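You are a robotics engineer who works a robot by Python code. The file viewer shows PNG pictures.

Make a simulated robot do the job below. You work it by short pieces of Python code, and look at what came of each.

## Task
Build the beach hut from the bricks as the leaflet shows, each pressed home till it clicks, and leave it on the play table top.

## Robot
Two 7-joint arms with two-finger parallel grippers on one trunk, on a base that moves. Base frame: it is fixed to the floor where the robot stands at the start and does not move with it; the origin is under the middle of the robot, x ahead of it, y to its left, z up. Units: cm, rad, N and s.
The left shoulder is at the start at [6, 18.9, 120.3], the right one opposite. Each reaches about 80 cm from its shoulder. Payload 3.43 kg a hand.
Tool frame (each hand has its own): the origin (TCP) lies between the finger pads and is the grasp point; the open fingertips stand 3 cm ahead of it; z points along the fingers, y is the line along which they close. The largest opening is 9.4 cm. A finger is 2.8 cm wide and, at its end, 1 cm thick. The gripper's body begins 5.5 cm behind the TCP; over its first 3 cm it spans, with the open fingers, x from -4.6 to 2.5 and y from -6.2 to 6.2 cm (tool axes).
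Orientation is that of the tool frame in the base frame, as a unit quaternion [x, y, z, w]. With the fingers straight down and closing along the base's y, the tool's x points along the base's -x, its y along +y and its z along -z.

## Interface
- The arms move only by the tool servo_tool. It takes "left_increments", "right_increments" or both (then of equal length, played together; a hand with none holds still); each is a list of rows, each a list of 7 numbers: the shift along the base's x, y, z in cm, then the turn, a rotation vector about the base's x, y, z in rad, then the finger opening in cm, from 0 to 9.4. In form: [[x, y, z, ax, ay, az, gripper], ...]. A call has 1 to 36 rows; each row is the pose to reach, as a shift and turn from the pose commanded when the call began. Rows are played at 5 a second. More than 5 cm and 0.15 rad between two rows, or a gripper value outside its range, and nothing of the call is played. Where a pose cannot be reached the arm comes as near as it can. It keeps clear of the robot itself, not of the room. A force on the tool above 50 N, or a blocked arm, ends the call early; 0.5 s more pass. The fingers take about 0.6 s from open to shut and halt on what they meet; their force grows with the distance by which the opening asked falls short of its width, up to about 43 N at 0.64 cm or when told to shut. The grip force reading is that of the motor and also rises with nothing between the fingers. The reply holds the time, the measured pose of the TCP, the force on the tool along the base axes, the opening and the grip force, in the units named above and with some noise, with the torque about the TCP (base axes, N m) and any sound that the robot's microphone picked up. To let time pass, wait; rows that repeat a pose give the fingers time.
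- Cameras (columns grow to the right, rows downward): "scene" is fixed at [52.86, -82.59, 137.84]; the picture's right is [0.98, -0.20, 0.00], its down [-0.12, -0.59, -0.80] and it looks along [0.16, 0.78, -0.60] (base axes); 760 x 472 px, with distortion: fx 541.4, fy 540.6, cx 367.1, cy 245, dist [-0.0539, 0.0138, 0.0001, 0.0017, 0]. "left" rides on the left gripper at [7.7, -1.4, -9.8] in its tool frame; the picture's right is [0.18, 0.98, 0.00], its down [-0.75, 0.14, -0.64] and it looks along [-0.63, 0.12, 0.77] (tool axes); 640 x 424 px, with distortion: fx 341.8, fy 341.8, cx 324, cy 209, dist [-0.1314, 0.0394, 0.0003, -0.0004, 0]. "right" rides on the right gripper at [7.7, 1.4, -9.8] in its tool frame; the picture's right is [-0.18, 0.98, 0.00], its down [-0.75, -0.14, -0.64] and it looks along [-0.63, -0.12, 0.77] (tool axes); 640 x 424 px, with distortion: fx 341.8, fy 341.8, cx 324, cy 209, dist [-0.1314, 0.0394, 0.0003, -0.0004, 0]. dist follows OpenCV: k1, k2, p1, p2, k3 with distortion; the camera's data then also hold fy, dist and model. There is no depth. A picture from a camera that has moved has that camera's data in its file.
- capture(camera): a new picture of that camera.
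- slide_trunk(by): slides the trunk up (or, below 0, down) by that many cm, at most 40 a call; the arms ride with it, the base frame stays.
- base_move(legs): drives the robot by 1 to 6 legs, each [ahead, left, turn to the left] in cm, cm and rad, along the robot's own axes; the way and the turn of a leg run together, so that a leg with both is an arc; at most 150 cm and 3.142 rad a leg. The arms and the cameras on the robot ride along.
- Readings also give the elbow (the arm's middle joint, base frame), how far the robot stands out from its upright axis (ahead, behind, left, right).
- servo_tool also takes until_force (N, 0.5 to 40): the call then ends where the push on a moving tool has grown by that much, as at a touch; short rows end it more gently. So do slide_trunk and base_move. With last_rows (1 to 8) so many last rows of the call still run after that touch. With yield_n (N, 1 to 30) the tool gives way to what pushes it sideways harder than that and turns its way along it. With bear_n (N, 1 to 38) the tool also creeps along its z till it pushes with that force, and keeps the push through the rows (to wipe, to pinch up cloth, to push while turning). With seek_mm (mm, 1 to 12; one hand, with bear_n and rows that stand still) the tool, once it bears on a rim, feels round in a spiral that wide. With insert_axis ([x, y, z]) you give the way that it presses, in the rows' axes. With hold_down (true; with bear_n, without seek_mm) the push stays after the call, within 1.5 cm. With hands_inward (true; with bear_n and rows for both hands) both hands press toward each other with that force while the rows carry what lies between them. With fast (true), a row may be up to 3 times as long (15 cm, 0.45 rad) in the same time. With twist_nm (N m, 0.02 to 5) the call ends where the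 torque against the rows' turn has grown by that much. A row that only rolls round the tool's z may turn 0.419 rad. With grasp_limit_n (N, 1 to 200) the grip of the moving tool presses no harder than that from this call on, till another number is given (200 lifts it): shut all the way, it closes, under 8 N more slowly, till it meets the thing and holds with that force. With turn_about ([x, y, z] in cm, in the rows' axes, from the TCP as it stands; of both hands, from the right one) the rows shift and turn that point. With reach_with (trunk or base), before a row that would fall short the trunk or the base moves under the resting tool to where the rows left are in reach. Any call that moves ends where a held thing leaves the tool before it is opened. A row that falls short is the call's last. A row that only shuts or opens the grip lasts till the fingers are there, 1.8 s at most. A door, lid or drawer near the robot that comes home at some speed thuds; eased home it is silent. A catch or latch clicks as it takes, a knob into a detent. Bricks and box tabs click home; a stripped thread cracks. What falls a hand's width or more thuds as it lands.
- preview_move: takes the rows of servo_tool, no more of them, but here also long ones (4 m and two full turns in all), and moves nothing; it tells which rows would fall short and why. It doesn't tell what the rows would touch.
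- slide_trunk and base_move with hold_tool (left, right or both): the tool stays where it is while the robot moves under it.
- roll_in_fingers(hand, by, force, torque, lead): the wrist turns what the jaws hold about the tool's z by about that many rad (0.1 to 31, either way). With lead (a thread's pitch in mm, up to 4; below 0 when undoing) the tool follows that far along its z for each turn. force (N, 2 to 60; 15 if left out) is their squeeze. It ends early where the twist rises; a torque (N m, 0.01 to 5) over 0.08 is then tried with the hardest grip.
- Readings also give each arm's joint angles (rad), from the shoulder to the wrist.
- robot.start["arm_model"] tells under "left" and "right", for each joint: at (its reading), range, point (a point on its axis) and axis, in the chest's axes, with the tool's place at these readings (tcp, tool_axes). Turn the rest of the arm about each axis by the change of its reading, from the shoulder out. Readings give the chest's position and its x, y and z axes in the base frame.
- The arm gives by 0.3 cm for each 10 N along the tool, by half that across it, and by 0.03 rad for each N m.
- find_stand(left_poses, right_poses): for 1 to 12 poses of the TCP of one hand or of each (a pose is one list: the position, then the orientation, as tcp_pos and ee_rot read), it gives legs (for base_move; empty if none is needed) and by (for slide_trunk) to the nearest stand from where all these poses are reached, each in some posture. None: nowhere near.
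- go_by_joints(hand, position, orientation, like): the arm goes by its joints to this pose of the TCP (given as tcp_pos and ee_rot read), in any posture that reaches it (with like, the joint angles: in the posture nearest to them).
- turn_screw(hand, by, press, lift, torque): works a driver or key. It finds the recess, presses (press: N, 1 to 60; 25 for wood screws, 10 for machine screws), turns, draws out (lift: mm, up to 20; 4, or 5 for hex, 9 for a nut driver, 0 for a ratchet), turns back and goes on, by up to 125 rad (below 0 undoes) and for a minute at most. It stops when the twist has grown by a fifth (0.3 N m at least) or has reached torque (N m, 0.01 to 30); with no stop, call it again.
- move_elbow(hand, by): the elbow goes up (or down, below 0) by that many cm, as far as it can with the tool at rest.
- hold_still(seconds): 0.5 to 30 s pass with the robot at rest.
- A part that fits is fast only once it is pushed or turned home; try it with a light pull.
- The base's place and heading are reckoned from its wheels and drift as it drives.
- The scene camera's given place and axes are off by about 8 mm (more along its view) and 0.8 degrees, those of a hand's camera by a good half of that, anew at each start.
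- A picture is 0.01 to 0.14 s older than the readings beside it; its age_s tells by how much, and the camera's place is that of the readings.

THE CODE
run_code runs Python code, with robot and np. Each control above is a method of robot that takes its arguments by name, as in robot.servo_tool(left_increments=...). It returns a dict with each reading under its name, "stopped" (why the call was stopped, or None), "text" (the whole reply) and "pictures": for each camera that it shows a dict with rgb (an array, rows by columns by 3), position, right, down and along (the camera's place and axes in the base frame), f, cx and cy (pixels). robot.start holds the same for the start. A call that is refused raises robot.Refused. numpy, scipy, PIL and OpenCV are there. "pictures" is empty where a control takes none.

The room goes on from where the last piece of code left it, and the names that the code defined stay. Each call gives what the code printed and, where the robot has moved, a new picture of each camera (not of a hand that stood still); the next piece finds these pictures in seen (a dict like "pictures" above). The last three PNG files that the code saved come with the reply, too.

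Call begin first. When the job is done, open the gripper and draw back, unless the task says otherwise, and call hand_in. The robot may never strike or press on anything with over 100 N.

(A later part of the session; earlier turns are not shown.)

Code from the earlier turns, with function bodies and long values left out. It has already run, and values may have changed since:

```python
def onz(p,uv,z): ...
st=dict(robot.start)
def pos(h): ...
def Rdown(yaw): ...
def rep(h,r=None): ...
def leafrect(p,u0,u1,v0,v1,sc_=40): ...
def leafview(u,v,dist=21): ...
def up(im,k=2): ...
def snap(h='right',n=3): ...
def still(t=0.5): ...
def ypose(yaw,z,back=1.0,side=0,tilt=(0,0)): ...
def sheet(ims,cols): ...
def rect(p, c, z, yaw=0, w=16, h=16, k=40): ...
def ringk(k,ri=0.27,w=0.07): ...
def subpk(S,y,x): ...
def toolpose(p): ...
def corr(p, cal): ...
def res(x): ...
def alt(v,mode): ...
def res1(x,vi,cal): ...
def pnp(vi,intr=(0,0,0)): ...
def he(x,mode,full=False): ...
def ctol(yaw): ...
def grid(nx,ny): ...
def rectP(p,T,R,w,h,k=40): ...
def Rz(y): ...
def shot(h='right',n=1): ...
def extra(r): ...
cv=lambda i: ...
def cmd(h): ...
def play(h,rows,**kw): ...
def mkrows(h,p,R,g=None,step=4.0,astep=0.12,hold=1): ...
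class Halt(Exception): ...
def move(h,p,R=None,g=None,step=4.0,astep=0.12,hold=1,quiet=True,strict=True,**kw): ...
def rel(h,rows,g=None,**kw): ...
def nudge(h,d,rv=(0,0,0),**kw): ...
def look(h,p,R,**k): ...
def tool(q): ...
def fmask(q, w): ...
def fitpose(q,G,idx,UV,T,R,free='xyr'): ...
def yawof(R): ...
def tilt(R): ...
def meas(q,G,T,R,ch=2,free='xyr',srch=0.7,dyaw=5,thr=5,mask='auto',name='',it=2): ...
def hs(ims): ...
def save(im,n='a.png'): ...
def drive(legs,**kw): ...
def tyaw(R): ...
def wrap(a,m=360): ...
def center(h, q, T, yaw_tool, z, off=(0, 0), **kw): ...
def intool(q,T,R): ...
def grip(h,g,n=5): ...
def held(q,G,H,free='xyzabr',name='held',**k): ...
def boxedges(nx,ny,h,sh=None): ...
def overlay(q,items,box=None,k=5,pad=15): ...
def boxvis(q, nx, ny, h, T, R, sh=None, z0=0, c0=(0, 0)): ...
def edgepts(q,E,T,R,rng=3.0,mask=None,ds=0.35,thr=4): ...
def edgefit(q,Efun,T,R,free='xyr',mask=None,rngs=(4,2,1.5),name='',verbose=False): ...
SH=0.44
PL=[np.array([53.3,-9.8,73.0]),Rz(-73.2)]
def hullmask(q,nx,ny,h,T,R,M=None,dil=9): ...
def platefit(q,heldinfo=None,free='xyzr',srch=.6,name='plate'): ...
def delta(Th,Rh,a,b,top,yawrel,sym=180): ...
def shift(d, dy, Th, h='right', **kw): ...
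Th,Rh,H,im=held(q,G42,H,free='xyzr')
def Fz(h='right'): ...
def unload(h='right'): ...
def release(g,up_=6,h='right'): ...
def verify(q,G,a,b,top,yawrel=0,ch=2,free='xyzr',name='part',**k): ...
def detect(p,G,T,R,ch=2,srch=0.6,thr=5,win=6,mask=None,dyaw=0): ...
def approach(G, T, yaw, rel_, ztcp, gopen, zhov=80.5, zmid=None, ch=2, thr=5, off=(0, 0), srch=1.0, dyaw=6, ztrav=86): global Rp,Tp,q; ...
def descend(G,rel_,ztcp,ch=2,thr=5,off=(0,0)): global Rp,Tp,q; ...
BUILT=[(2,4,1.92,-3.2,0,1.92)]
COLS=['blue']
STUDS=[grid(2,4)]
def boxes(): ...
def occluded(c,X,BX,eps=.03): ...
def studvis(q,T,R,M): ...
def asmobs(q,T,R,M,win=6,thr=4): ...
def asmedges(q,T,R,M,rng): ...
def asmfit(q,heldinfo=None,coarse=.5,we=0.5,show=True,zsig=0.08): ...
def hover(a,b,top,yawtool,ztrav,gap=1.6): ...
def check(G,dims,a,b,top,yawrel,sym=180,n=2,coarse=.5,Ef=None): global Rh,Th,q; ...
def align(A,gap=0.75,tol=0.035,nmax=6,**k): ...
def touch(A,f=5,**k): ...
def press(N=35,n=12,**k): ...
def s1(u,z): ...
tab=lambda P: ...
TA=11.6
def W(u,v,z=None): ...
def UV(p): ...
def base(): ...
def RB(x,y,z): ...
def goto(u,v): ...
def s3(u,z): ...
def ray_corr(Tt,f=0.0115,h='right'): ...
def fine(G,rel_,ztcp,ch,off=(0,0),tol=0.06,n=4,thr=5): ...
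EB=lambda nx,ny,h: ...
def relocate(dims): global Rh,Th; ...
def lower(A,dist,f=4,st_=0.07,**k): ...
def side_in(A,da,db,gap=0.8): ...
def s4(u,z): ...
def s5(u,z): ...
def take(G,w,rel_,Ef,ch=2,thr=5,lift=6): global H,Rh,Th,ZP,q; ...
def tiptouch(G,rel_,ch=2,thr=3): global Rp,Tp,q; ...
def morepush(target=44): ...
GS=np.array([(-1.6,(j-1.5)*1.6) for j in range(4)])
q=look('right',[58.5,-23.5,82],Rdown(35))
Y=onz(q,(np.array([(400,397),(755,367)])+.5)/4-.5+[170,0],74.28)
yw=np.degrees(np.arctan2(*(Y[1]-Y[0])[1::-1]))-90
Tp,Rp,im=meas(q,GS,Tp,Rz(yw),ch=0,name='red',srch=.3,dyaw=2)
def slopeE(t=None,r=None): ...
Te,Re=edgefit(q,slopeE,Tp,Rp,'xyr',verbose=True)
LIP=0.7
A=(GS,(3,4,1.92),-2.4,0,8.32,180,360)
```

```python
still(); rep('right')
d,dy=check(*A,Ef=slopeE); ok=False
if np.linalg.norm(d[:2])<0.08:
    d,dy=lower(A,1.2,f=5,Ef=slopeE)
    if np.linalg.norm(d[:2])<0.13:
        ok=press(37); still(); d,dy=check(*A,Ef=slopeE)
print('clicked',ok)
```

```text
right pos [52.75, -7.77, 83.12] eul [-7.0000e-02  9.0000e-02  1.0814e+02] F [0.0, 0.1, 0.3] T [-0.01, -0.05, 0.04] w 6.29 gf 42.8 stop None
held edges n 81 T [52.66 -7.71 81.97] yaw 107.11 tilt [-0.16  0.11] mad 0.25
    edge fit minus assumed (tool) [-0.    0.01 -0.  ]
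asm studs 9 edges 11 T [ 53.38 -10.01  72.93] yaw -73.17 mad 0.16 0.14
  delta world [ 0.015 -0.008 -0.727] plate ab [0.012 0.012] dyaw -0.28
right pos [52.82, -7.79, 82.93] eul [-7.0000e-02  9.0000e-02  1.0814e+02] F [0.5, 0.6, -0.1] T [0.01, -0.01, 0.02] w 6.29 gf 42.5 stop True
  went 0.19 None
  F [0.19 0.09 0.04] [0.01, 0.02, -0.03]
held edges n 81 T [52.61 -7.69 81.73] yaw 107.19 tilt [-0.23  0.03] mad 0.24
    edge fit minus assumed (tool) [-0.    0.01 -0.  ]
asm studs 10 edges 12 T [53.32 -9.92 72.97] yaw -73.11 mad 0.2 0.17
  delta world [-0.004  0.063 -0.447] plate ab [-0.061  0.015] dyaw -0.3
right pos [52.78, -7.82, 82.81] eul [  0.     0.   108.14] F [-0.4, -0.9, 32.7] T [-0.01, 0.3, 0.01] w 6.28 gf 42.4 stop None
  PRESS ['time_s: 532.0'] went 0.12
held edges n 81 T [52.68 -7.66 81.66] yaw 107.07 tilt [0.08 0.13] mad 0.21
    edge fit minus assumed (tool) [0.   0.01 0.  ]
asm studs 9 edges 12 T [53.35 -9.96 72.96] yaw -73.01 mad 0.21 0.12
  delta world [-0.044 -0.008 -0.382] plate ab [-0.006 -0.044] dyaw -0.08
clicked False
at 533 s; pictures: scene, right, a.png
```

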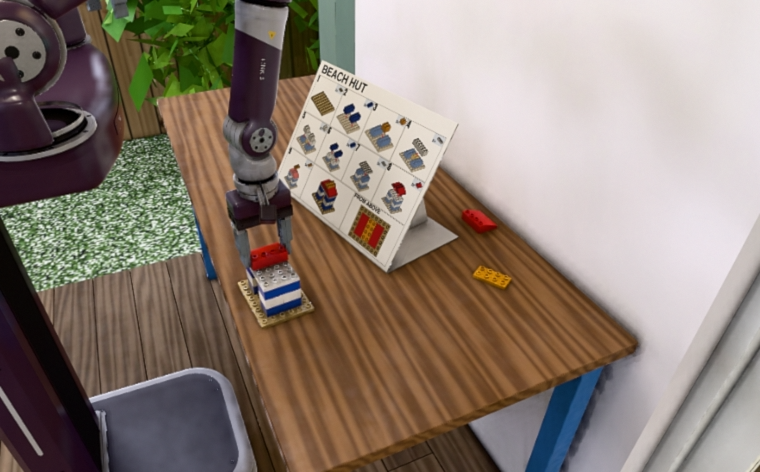

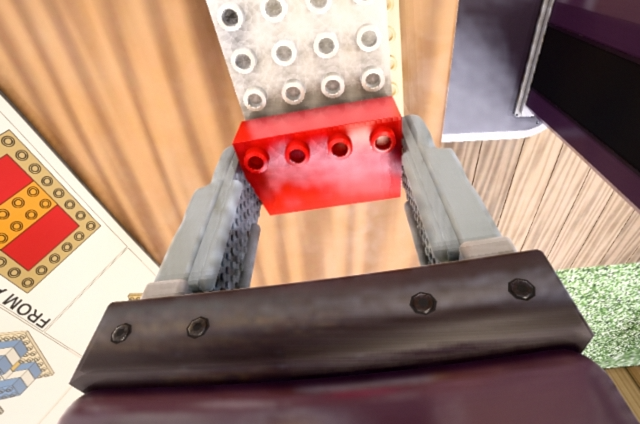

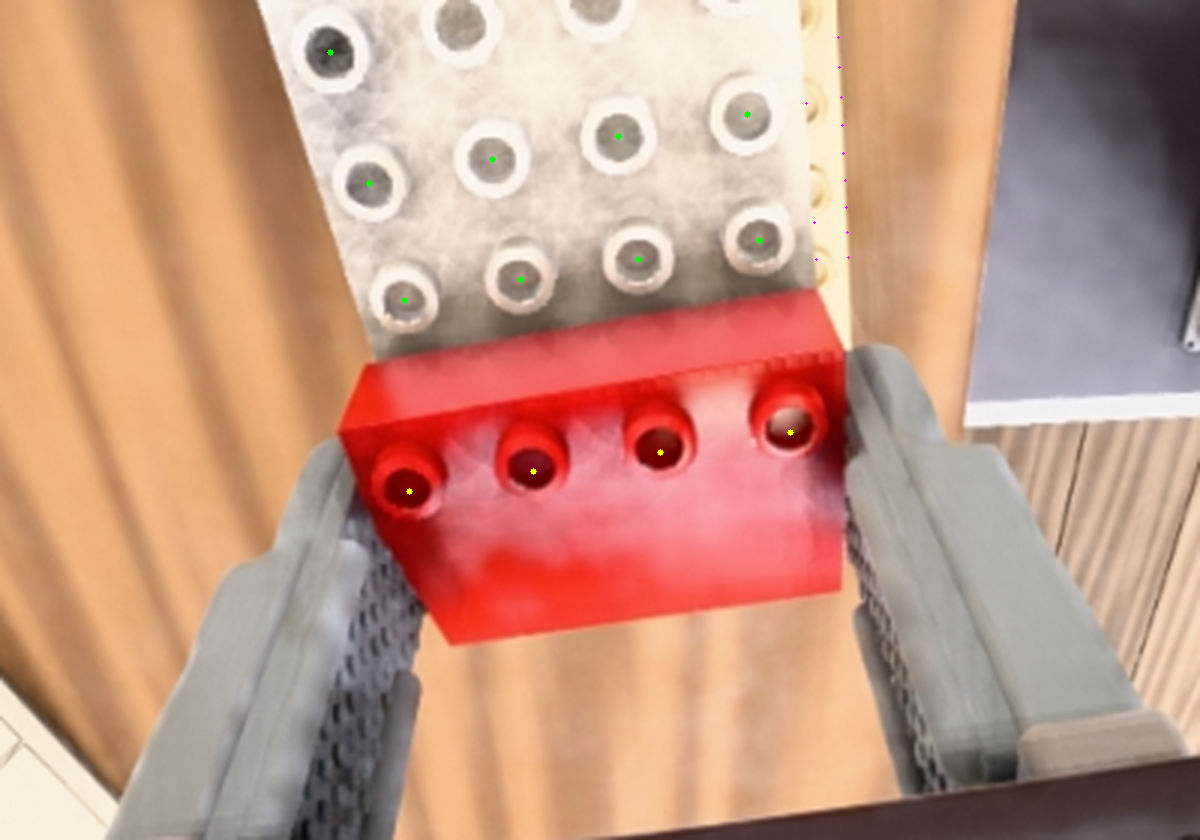

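```python
unload()
d,dy=check(*A,Ef=slopeE,n=4)
D=edgepts(q,slopeE()[1:2],Th,Rh,2.0,None,ds=.3)
for hz in(6.4,6.35,6.3):
    X=PL[1].inv().apply(onz(q,D[:,3:5],PL[0][2]+hz)-PL[0]); c=np.polyfit(X[:,1],X[:,0],1); print(hz,'edge a',round(c[1],3),'angle',round(np.degrees(c[0]),2))
for fr in('xyzr','xyzabr'):
    Te,Re=edgefit(q,slopeE,Th,Rh,fr,name=fr,rngs=(2,1.5)); print(np.round(intool(q,Te,Re)[0],2),np.round((Rdown(0)*intool(q,Te,Re)[1]).as_euler('xyz',degrees=True),2)); delta(Te,Re,*A[2:])
save(rectP(q,PL[1].apply([0.5,0,6.4])+PL[0],PL[1],9,9,100),'b.png')
```

```text
unloaded F [ 0.98 -0.6   3.59] z 82.82
held edges n 81 T [52.67 -7.62 81.74] yaw 107.22 tilt [-0.15 -0.04] mad 0.2
    edge fit minus assumed (tool) [ 0.    0.01 -0.  ]
asm studs 9 edges 13 T [53.37 -9.91 73.  ] yaw -72.88 mad 0.18 0.16
  delta world [-0.021 -0.005 -0.419] plate ab [-0.001 -0.022] dyaw -0.1
6.4 edge a -0.007 angle -0.39
6.35 edge a -0.028 angle -0.39
6.3 edge a -0.05 angle -0.39
xyzr edges n 81 T [52.68 -7.58 81.69] yaw 107.53 tilt [-0.15 -0.04] mad 0.12
[-0.21 -0.02  1.1 ] [ 0.  -0.  -0.7]
  delta world [-0.018 -0.033 -0.366] plate ab [ 0.026 -0.027] dyaw -0.41
xyzabr edges n 81 T [52.69 -7.58 81.69] yaw 107.63 tilt [ 0.1  -0.05] mad 0.09
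[-0.21 -0.02  1.1 ] [ 0.24 -0.09 -0.59]
  delta world [-0.025 -0.034 -0.365] plate ab [ 0.025 -0.034] dyaw -0.51
at 535 s; pictures: scene, a.png, b.png
```

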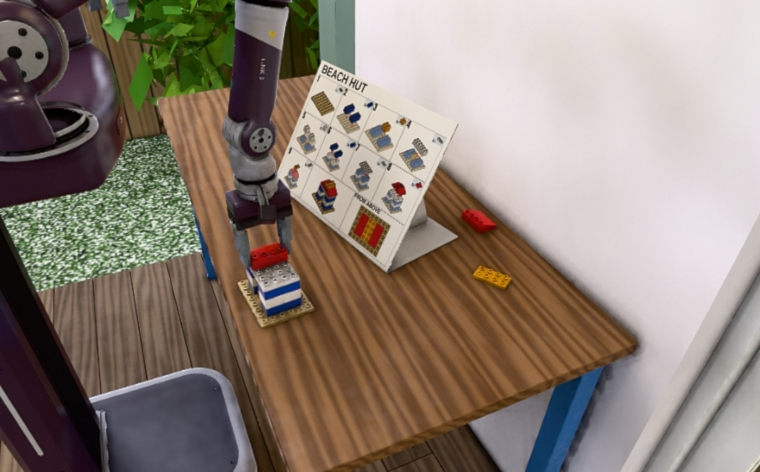

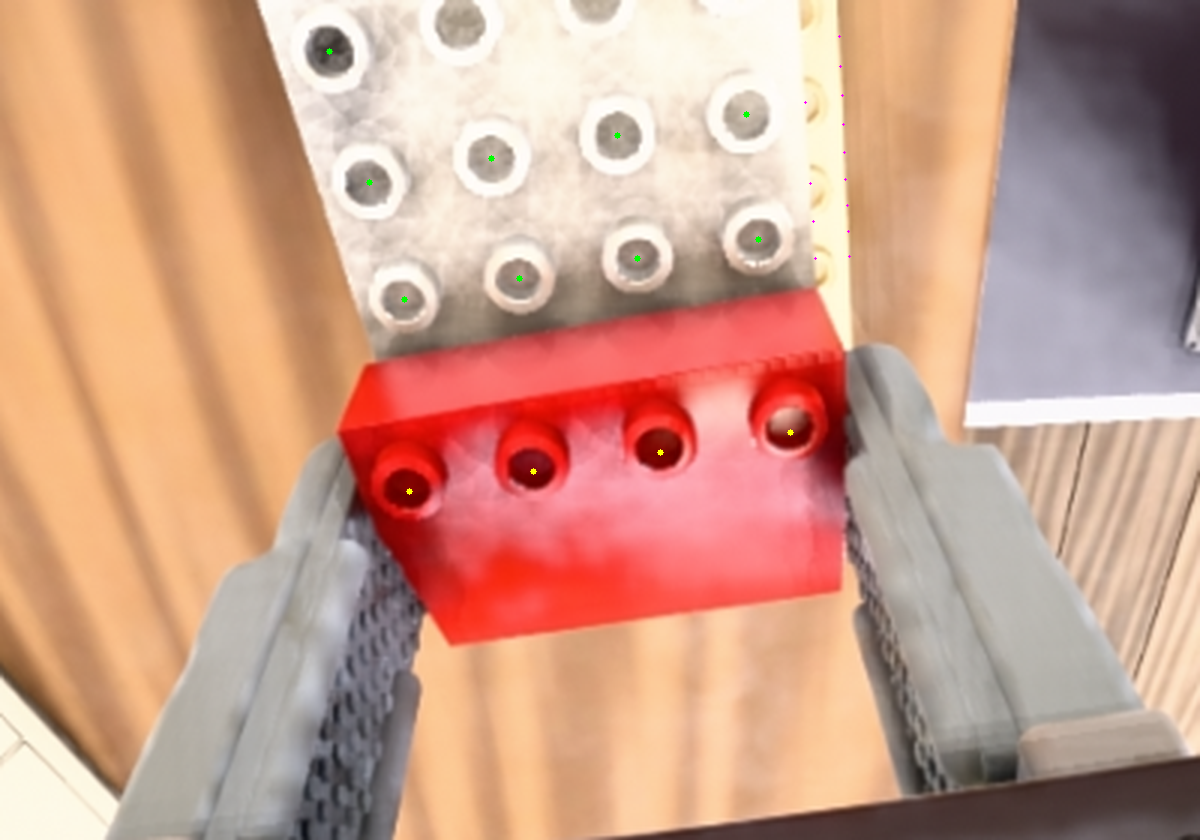

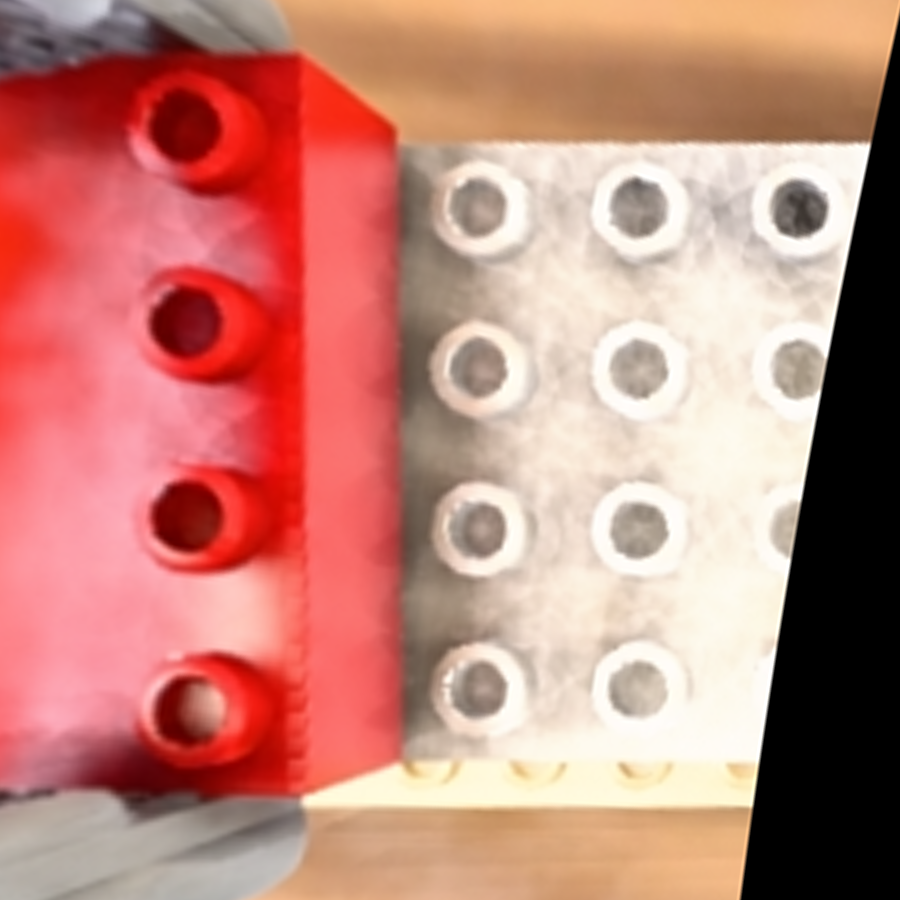

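```python
ok=press(38,n=16)
if not ok: ok=morepush(45)
d,dy=check(*A,Ef=slopeE); rep('right'); print('clicked',ok)
```

```text
right pos [52.91, -7.69, 82.37] eul [ -0.29   0.21 108.23] F [-0.3, -3.7, 40.9] T [-0.08, 0.12, 0.03] w 6.28 gf 42.8 stop None
  PRESS ['time_s: 538.5', 'heard: click'] went 0.45
held edges n 81 T [52.61 -7.64 81.25] yaw 107.26 tilt [-0.24  0.15] mad 0.24
    edge fit minus assumed (tool) [-0.    0.01 -0.  ]
asm studs 9 edges 12 T [ 53.36 -10.    72.96] yaw -72.37 mad 0.15 0.1
  delta world [ 0.014 -0.077  0.032] plate ab [ 0.078 -0.01 ] dyaw 0.37
right pos [52.91, -7.69, 82.37] eul [ -0.29   0.21 108.23] F [-0.3, -3.7, 40.9] T [-0.08, 0.12, 0.03] w 6.28 gf 42.8 stop None
clicked True
at 539 s; pictures: scene, right, a.png
```

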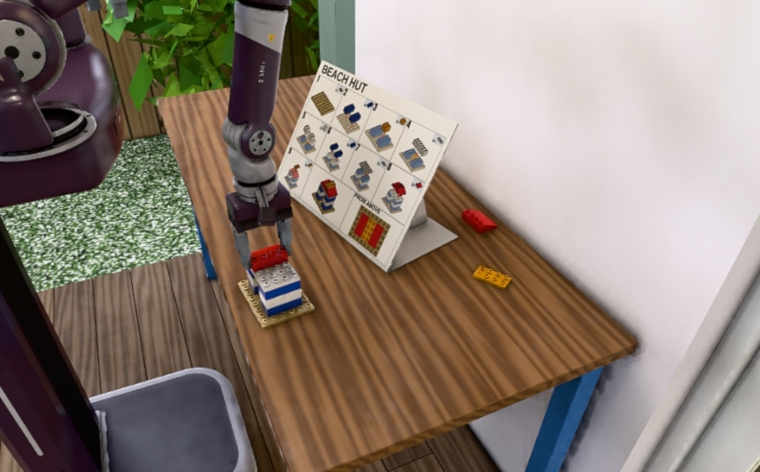

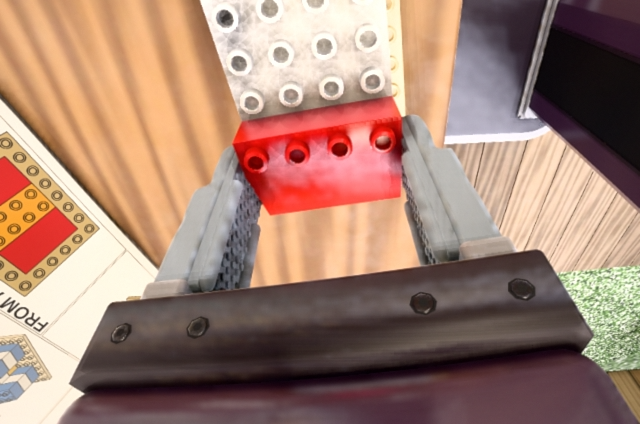

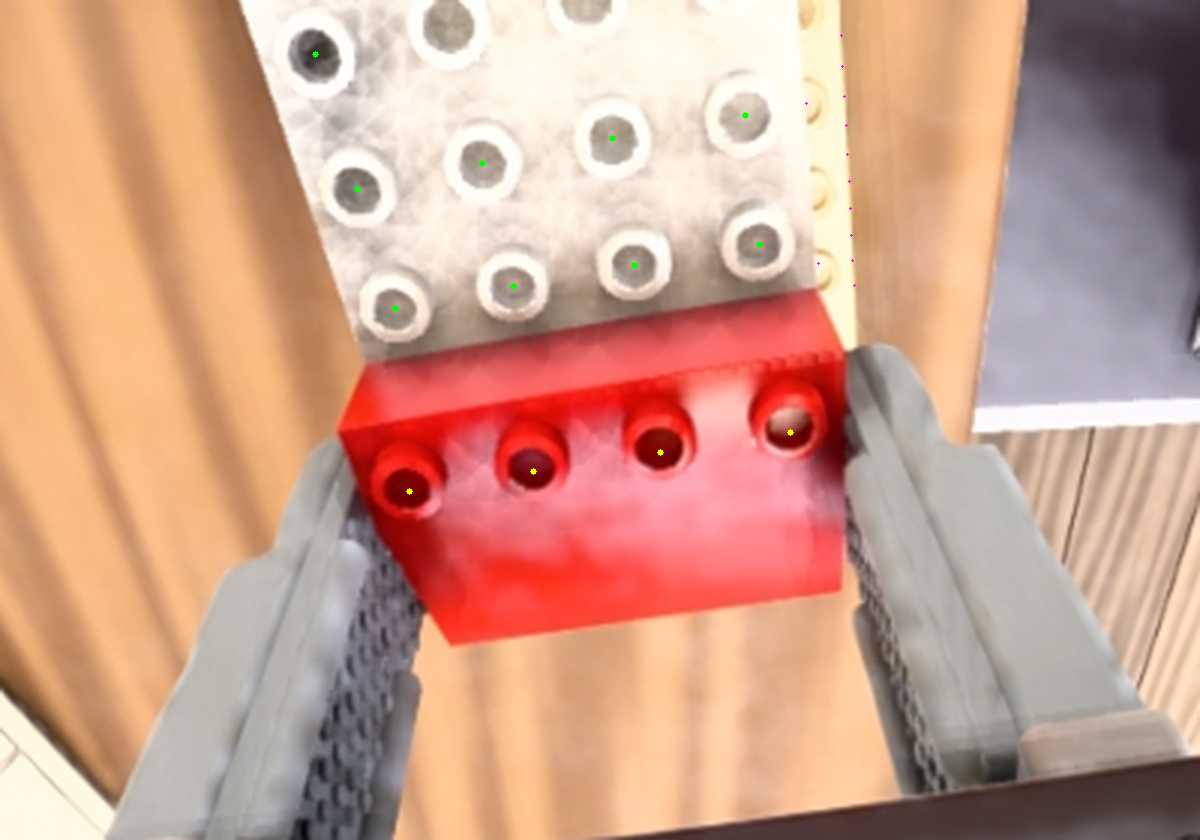

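```python
release(7.6)
BUILT.append((3,4,1.92,-2.4,0,8.32));COLS.append('red');STUDS.append(GS*[-1,1])
q=look('right',[53.2,-11,92],Rdown(108),g=9.4); save(asmfit(q),'c.png')
move('right',RB(30,-28,92),Rdown(TA+90),g=8.0)
goto(45,-9)
S6=look('right',W(92,-26,86),Rdown(TA+90))
Tp,Rp,im=meas(S6,GS,W(97.05,-15.1,74.28),Rz(13.5),ch=0,name='red2',srch=1.0,dyaw=3,mask=None); print(tab(Tp))
save(np.array(up(S6['rgb'][:300],2.3))); print(st['right_joint angles'])
```

```text
unloaded F [-0.48 -0.01  0.44] z 82.38
  released 7.67 ['time_s: 542.2']
right pos [52.73, -7.92, 88.13] eul [ -0.29   0.21 108.23] F [0.3, -0.2, 0.5] T [-0.01, 0.01, 0.01] w 7.67 gf 0.0 stop None
    ['time_s: 544.0']
asm studs 19 edges 109 T [53.5  -9.98 73.  ] yaw -72.52 mad 0.27 0.2
[46.76, 0.4, 0.203] ['time_s: 549.2'] None
base uv [45.9 -9. ] 11.6
red2 n 4 / 4 T [98.34  5.15 74.28] yaw 14.06 tilt [0. 0.] rms 0.07
[[ 97.4 -14.7  74.3]]
[-0.044, 1.11, 0.054, 1.737, 0.007, 0.239, -1.532]
at 552 s; pictures: scene, right, left, c.png, a.png
```

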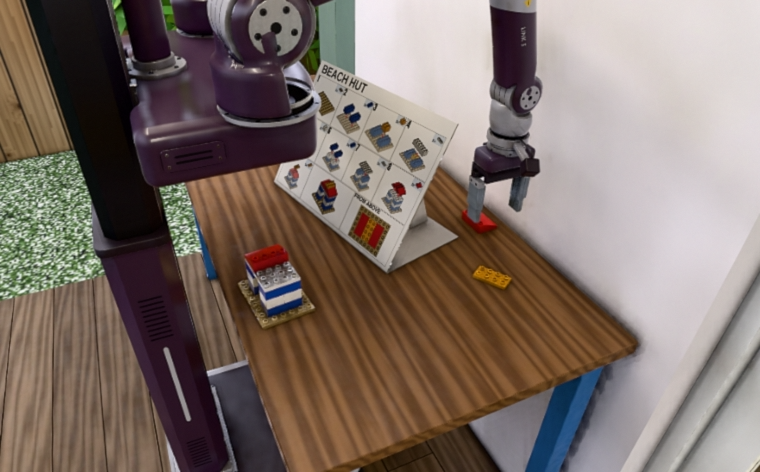

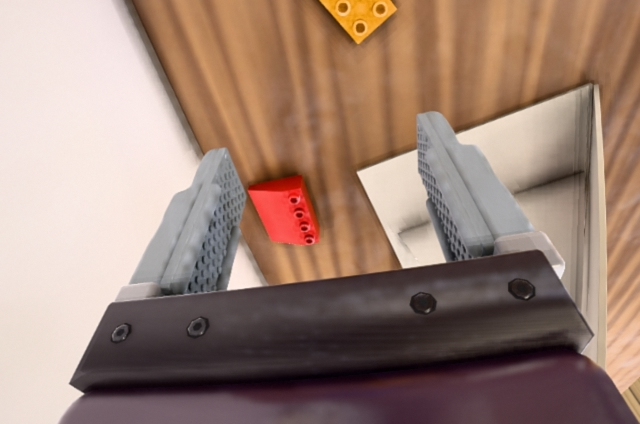

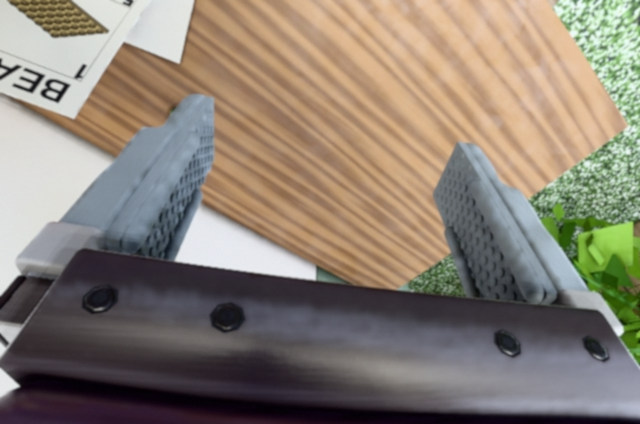

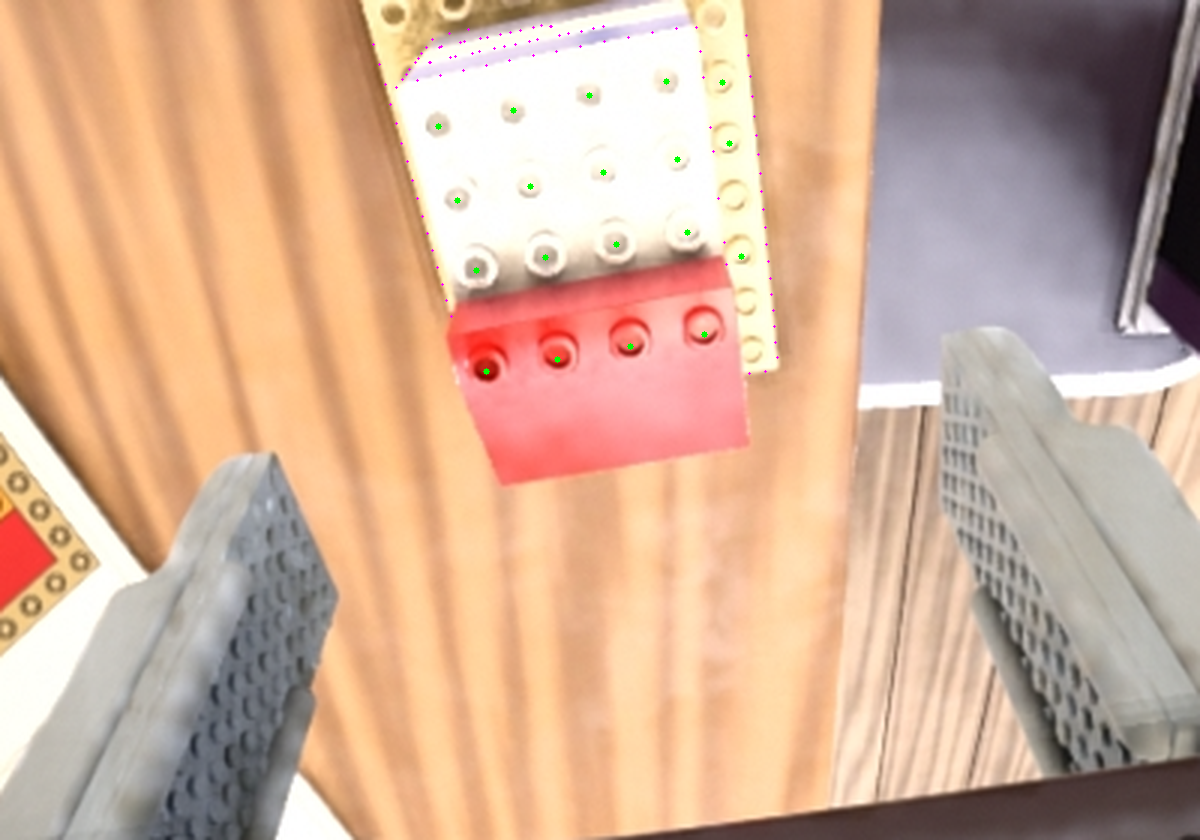

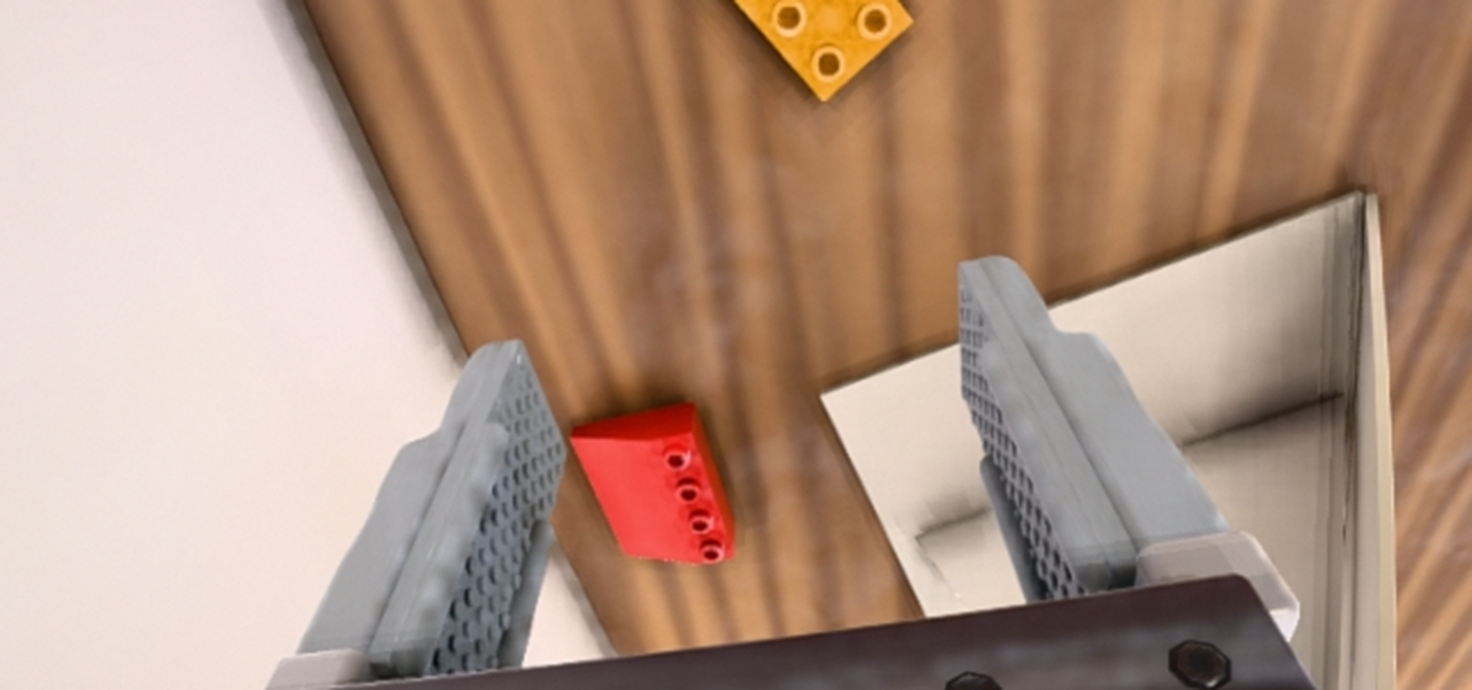

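```python
print('wall',tab(onz(S6,(np.array([(303,5),(465,350)])+.5)/2.3-.5,72)))
T0=Tp.copy(); yw=yawof(Rp); OFF=(-1.3,0)
move('right',W(91,-36,82),Rdown(TA+90))
move('right',W(91,-36,80),Rdown(yw))
g0=np.r_[T0[:2]+ctol(yw)@np.array(OFF),79.5]; print(tab(g0))
move('right',W(UV(g0)[0]-0.3,-27,79.5),Rdown(yw),step=1.5)
move('right',g0,Rdown(yw),step=0.8,until_force=5); print(Fz(),st['right_joint angles'],tab(st['right_elbow']))
q=shot(); Tp,Rp,im=meas(q,GS,T0,Rz(yw),ch=0,name='red2',srch=.6,dyaw=2); print(np.round(intool(q,Tp,Rp)[0],2))
```

```text
wall [[102.7 -33.1  72. ]
 [102.6 -21.7  72. ]]
[[ 96.1 -14.8  79.5]]
[-0.06  0.06 -0.26] [-0.284, 1.382, 0.051, 1.293, -0.002, 0.415, 0.246] [[ 82.5 -18.8 123.3]]
red2 n 4 / 4 T [98.51  5.08 74.28] yaw 14.23 tilt [0. 0.] rms 0.18
[-1.51 -0.08  5.15]
at 564 s; pictures: scene, right
```

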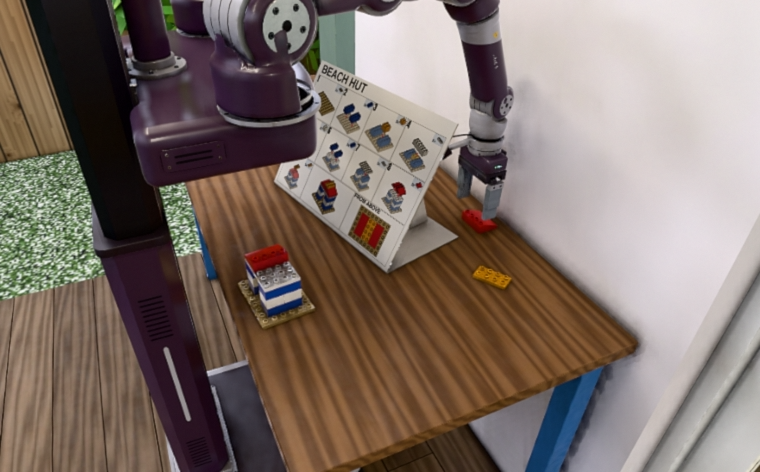

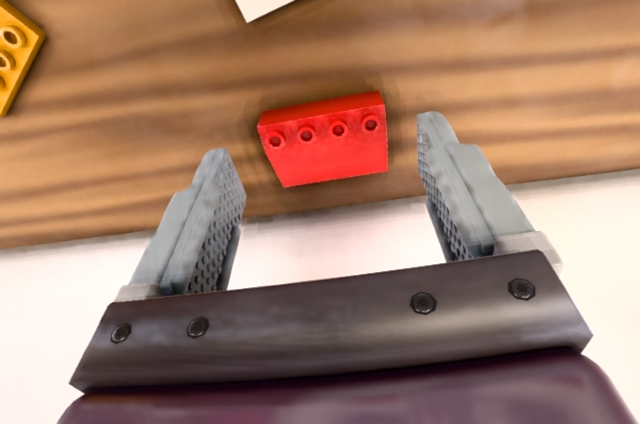

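```python
descend(GS,0,75.5,ch=0,off=OFF)
rel('right',[(0,0,0)]*2,g=6.9); grip('right',0,4); still(); zp=pos('right')[2]
nudge('right',[0,0,4],step=1.0)
move('right',W(95.8,-28,zp+4),step=1.5)
move('right',W(82,-42,zp+4),step=3)
move('right',W(82,-42,zp+0.7),step=1.0); still()
r=rel('right',[(0,0,-0.06*i) for i in range(1,22)],until_force=3); rep('right',{'stopped':bool(r['stopped'])}); print('picked at',zp,Fz())
if r['stopped']:
    rel('right',[(0,0,0)]*4,g=8.0); nudge('right',[0,0,3],step=1); still(); q=shot()
    t,Rt=tool(q); Tp,Rp,im=meas(q,GS,np.r_[(t+Rt.apply([-1.35,0,0]))[:2],74.28],Rz(tyaw(Rt)),ch=0,name='red2',srch=.6,dyaw=2); save(im)
```

```text
low n 4 / 4 T [98.53  5.2  74.28] yaw 14.18 tilt [0. 0.] rms 0.16
   in tool [-1.39 -0.07  1.34] dyaw -0.1
right pos [97.24, 4.78, 75.61] eul [-1.100e-01  1.000e-02  1.414e+01] F [0.7, -0.8, 0.2] T [-0.01, 0.02, 0.03] w 7.96 gf 0.0 stop None
right pos [97.3, 4.73, 75.6] eul [ 1.100e-01 -1.000e-02  1.414e+01] F [-0.9, 0.3, 1.0] T [0.01, 0.01, 0.0] w 6.24 gf 42.6 stop None
    ['time_s: 568.0']
right pos [88.77, -24.7, 75.53] eul [ 0.13  0.1  14.14] F [-0.4, -0.4, 0.1] T [0.01, 0.0, 0.02] w 6.24 gf 42.7 stop True
picked at 75.6 [ 0.24 -0.33 -0.18]
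red2 n 4 / 4 T [ 90.02 -24.33  74.28] yaw 13.97 tilt [0. 0.] rms 0.21
at 583 s; pictures: scene, right, a.png
```

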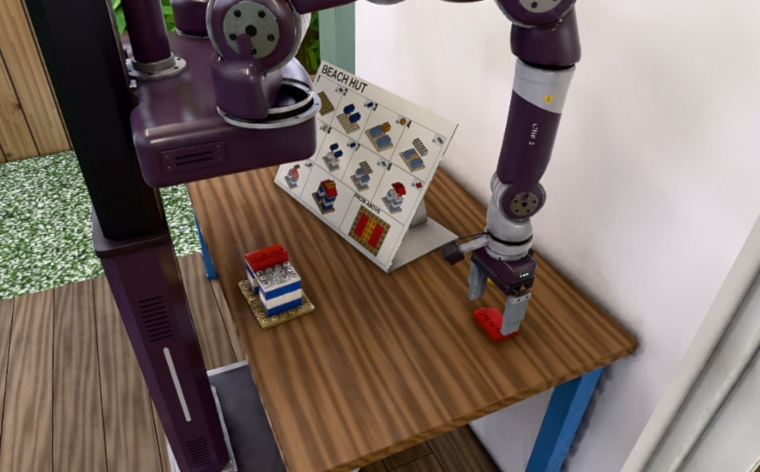

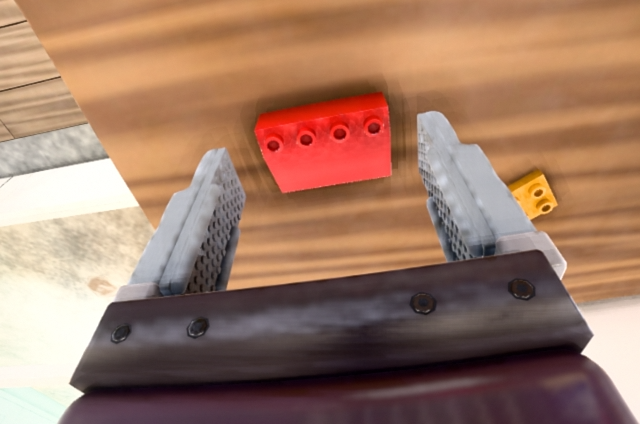

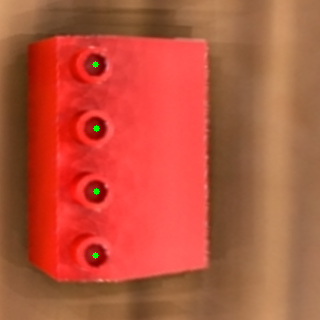

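```python
center('right',q,Tp,yawof(Rp),78.0,off=(-.1,0)); still(); q=shot()
Tp,Rp,im=meas(q,GS,Tp,Rp,ch=0,name='red2',srch=.5,dyaw=2)
fine(GS,0,75.4,0,tol=.15,off=(-.1,0))
take(GS,6.4,0,slopeE,ch=0)
move('right',W(80,-40,92),Rdown(-20))
goto(14,-5)
q=look('right',[54,-13,93],Rdown(-72.5))
relocate((3,4,1.92))
```

```text
red2 n 4 / 4 T [ 89.97 -24.3   74.28] yaw 14.04 tilt [0. 0.] rms 0.04
low n 4 / 4 T [ 90.08 -24.36  74.28] yaw 14.14 tilt [0. 0.] rms 0.13
   in tool [-0.01  0.12  1.14] dyaw -0.03
right pos [90.05, -24.5, 75.45] eul [ 0.03  0.23 14.14] F [0.3, -0.4, -0.1] T [-0.01, 0.02, 0.02] w 8.02 gf 0.1 stop None
right pos [90.01, -24.4, 75.5] eul [-1.000e-02 -1.100e-01  1.402e+01] F [-0.3, 0.1, -0.1] T [0.02, 0.01, 0.0] w 6.29 gf 43.1 stop None
    ['time_s: 587.9']
right pos [90.0, -24.34, 81.37] eul [-0.1   0.13 14.14] F [0.9, 0.3, -0.9] T [-0.02, 0.0, -0.01] w 6.29 gf 42.4 stop None
held(free) n 4 / 4 T [ 89.81 -24.4   80.13] yaw 13.31 tilt [ 0.13 -0.04] rms 0.14
    in tool [ 0.03 -0.01  1.13] [ 0.   -0.   -0.75]
held n 3 / 4 T [ 89.85 -24.37  80.07] yaw 14.07 tilt [ 0.13 -0.04] rms 0.2
    in tool [-0.02  0.01  1.19] [0. 0. 0.]
   pick z 75.47
xy edges n 80 T [ 89.88 -24.37  80.07] yaw 14.07 tilt [ 0.13 -0.04] mad 0.37
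       [-0.05 -0.    1.19] corr [0.04 0.01 1.06] [0. 0. 0.]
xyzr edges n 80 T [ 89.91 -24.39  80.02] yaw 13.09 tilt [ 0.13 -0.04] mad 0.18
       [-0.07 -0.02  1.23] corr [ 0.01 -0.01  1.1 ] [ 0.   -0.   -0.98]
xyzabr edges n 80 T [ 89.92 -24.38  80.03] yaw 13.01 tilt [0.43 0.35] mad 0.09
       [-0.08 -0.02  1.22] corr [0.01 0.   1.1 ] [-0.3   0.38 -1.05]
H [-0.02 -0.    1.14]
[14.44, -2.18, 0.215] ['time_s: 594.5'] None
base uv [13.7 -5. ] 12.3
asm studs 16 edges 43 T [ 53.32 -10.01  73.05] yaw -72.36 mad 0.16 0.12
asm studs 16 edges 43 T [ 53.32 -10.01  73.05] yaw -72.36 mad 0.16 0.12
at 597 s; pictures: scene, right, left, b.png, c.png
```

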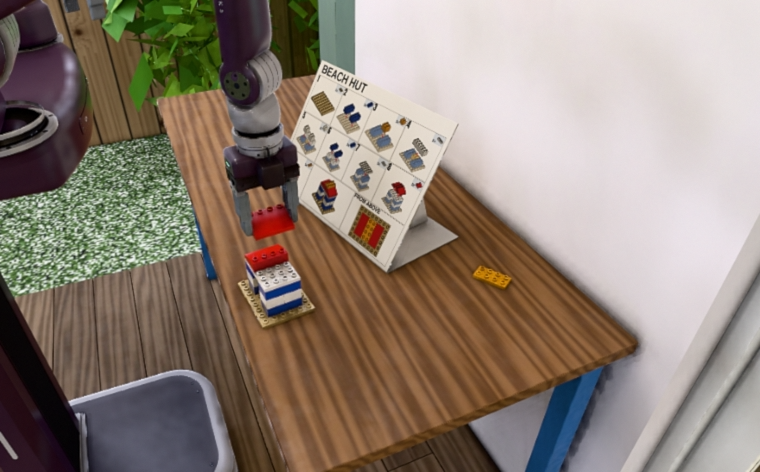

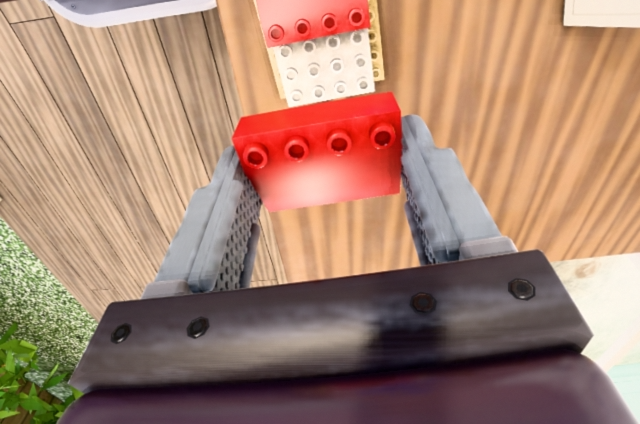

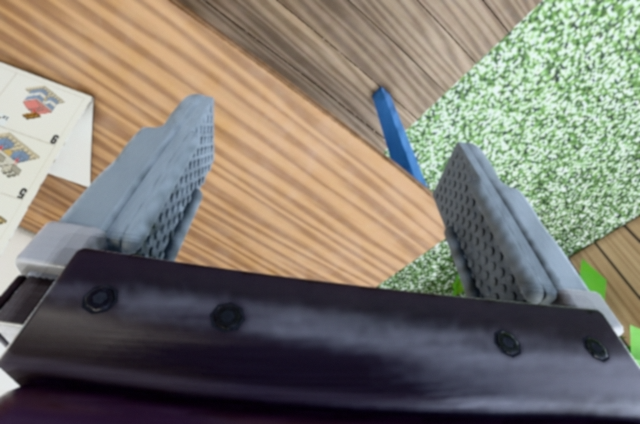

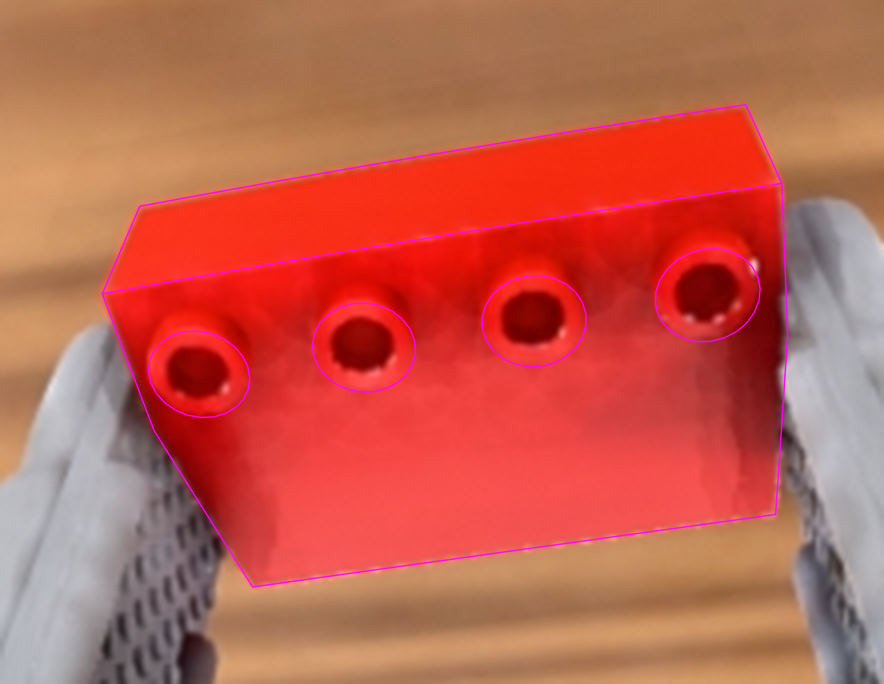

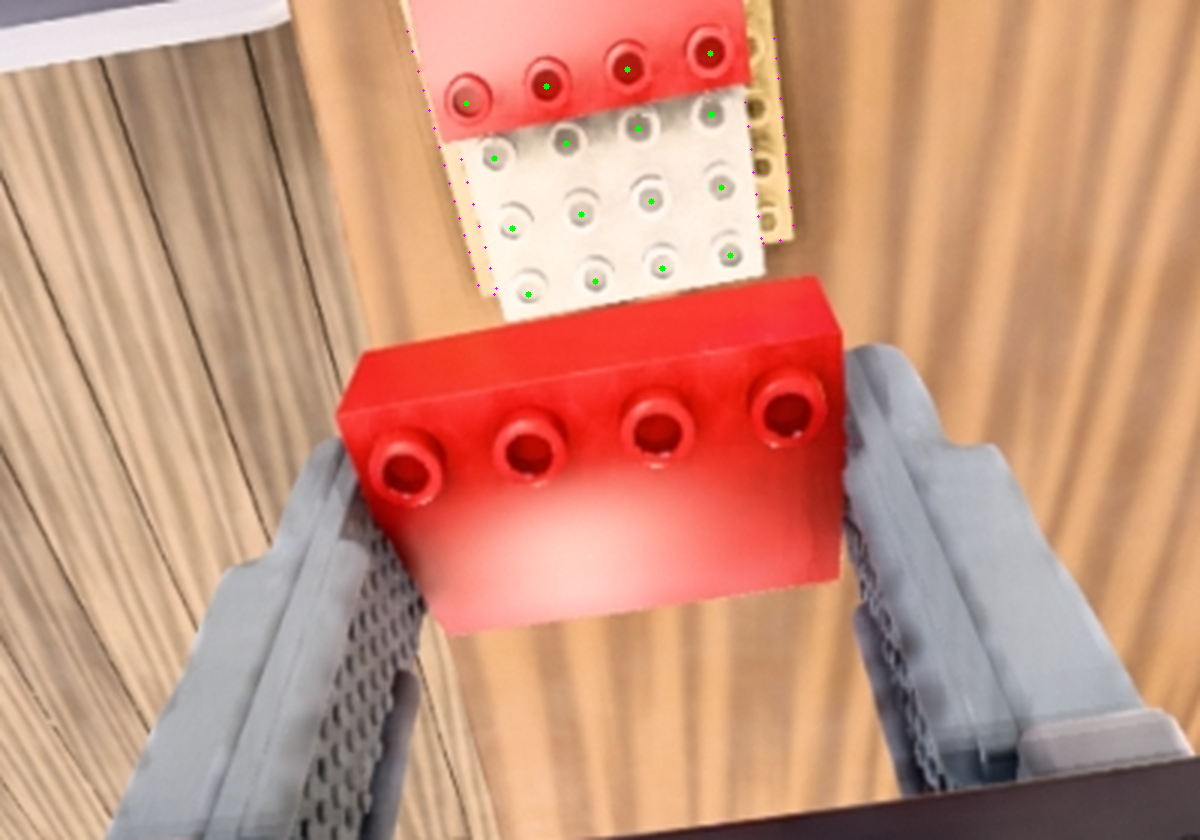

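```python
_asmedges=asmedges
def asmedges(q,T,R,M,rng):
    D=_asmedges(q,T,R,M,rng); out=[D]
    for (nx,ny,h,a,b,top),col in zip(BUILT,COLS):
        if col!='red': continue
        E=slopeE()[[2,4,5,7,8]]*[np.sign(a),1,1]+[a,b,top]
        out.append(edgepts(q,E,T,R,rng,M,ds=.4,thr=6))
    return np.vstack(out)
hover(2.4,0,8.32,0,91,gap=3.2)
A=(GS,(3,4,1.92),2.4,0,8.32,0,360)
d,dy=check(*A,Ef=slopeE)
o=PL[1].apply([0.25,0,0]); shift([d[0]+o[0],d[1]+o[1],0],dy,Th); still()
d,dy=check(*A,Ef=slopeE)
A=(GS,(3,4,0.1),2.4,0,8.32,0,360)
if -0.45<PL[1].inv().apply(d)[0]<-0.1: d,dy=lower(A,-d[2]-0.85,f=4,st_=0.12,Ef=slopeE)
```

```text
held edges n 79 T [ 54.13 -12.39  84.37] yaw -73.36 tilt [-0.12 -0.07] mad 0.22
    edge fit minus assumed (tool) [-0.03 -0.02 -0.  ]
asm studs 4 edges 16 T [ 53.44 -10.01  72.96] yaw -72.3 mad 0.09 0.17
  delta world [ 0.03   0.066 -3.084] plate ab [-0.053  0.048] dyaw 1.06
held edges n 79 T [ 54.16 -12.43  84.46] yaw -72.44 tilt [-0.08  0.02] mad 0.24
    edge fit minus assumed (tool) [-0.03 -0.01  0.  ]
asm studs 4 edges 20 T [53.36 -9.91 73.02] yaw -72.45 mad 0.14 0.13
  delta world [-0.075  0.203 -3.123] plate ab [-0.216 -0.01 ] dyaw -0.02
right pos [54.29, -12.39, 83.24] eul [  0.     0.   -71.36] F [-1.4, 0.2, 0.4] T [0.03, 0.0, -0.01] w 6.28 gf 42.7 stop False
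  went 2.3 None
  F [ 0.35  0.14 -0.3 ] [0.02, 0.01, -0.01]
held edges n 69 T [ 54.21 -12.38  82.18] yaw -72.37 tilt [-0.06  0.02] mad 0.36
    edge fit minus assumed (tool) [ 0.02 -0.02 -0.  ]
asm studs 4 edges 18 T [53.43 -9.94 73.01] yaw -72.38 mad 0.04 0.14
  delta world [-0.082  0.17  -0.846] plate ab [-0.186 -0.027] dyaw -0.0
at 606 s; pictures: scene, right, a.png
```

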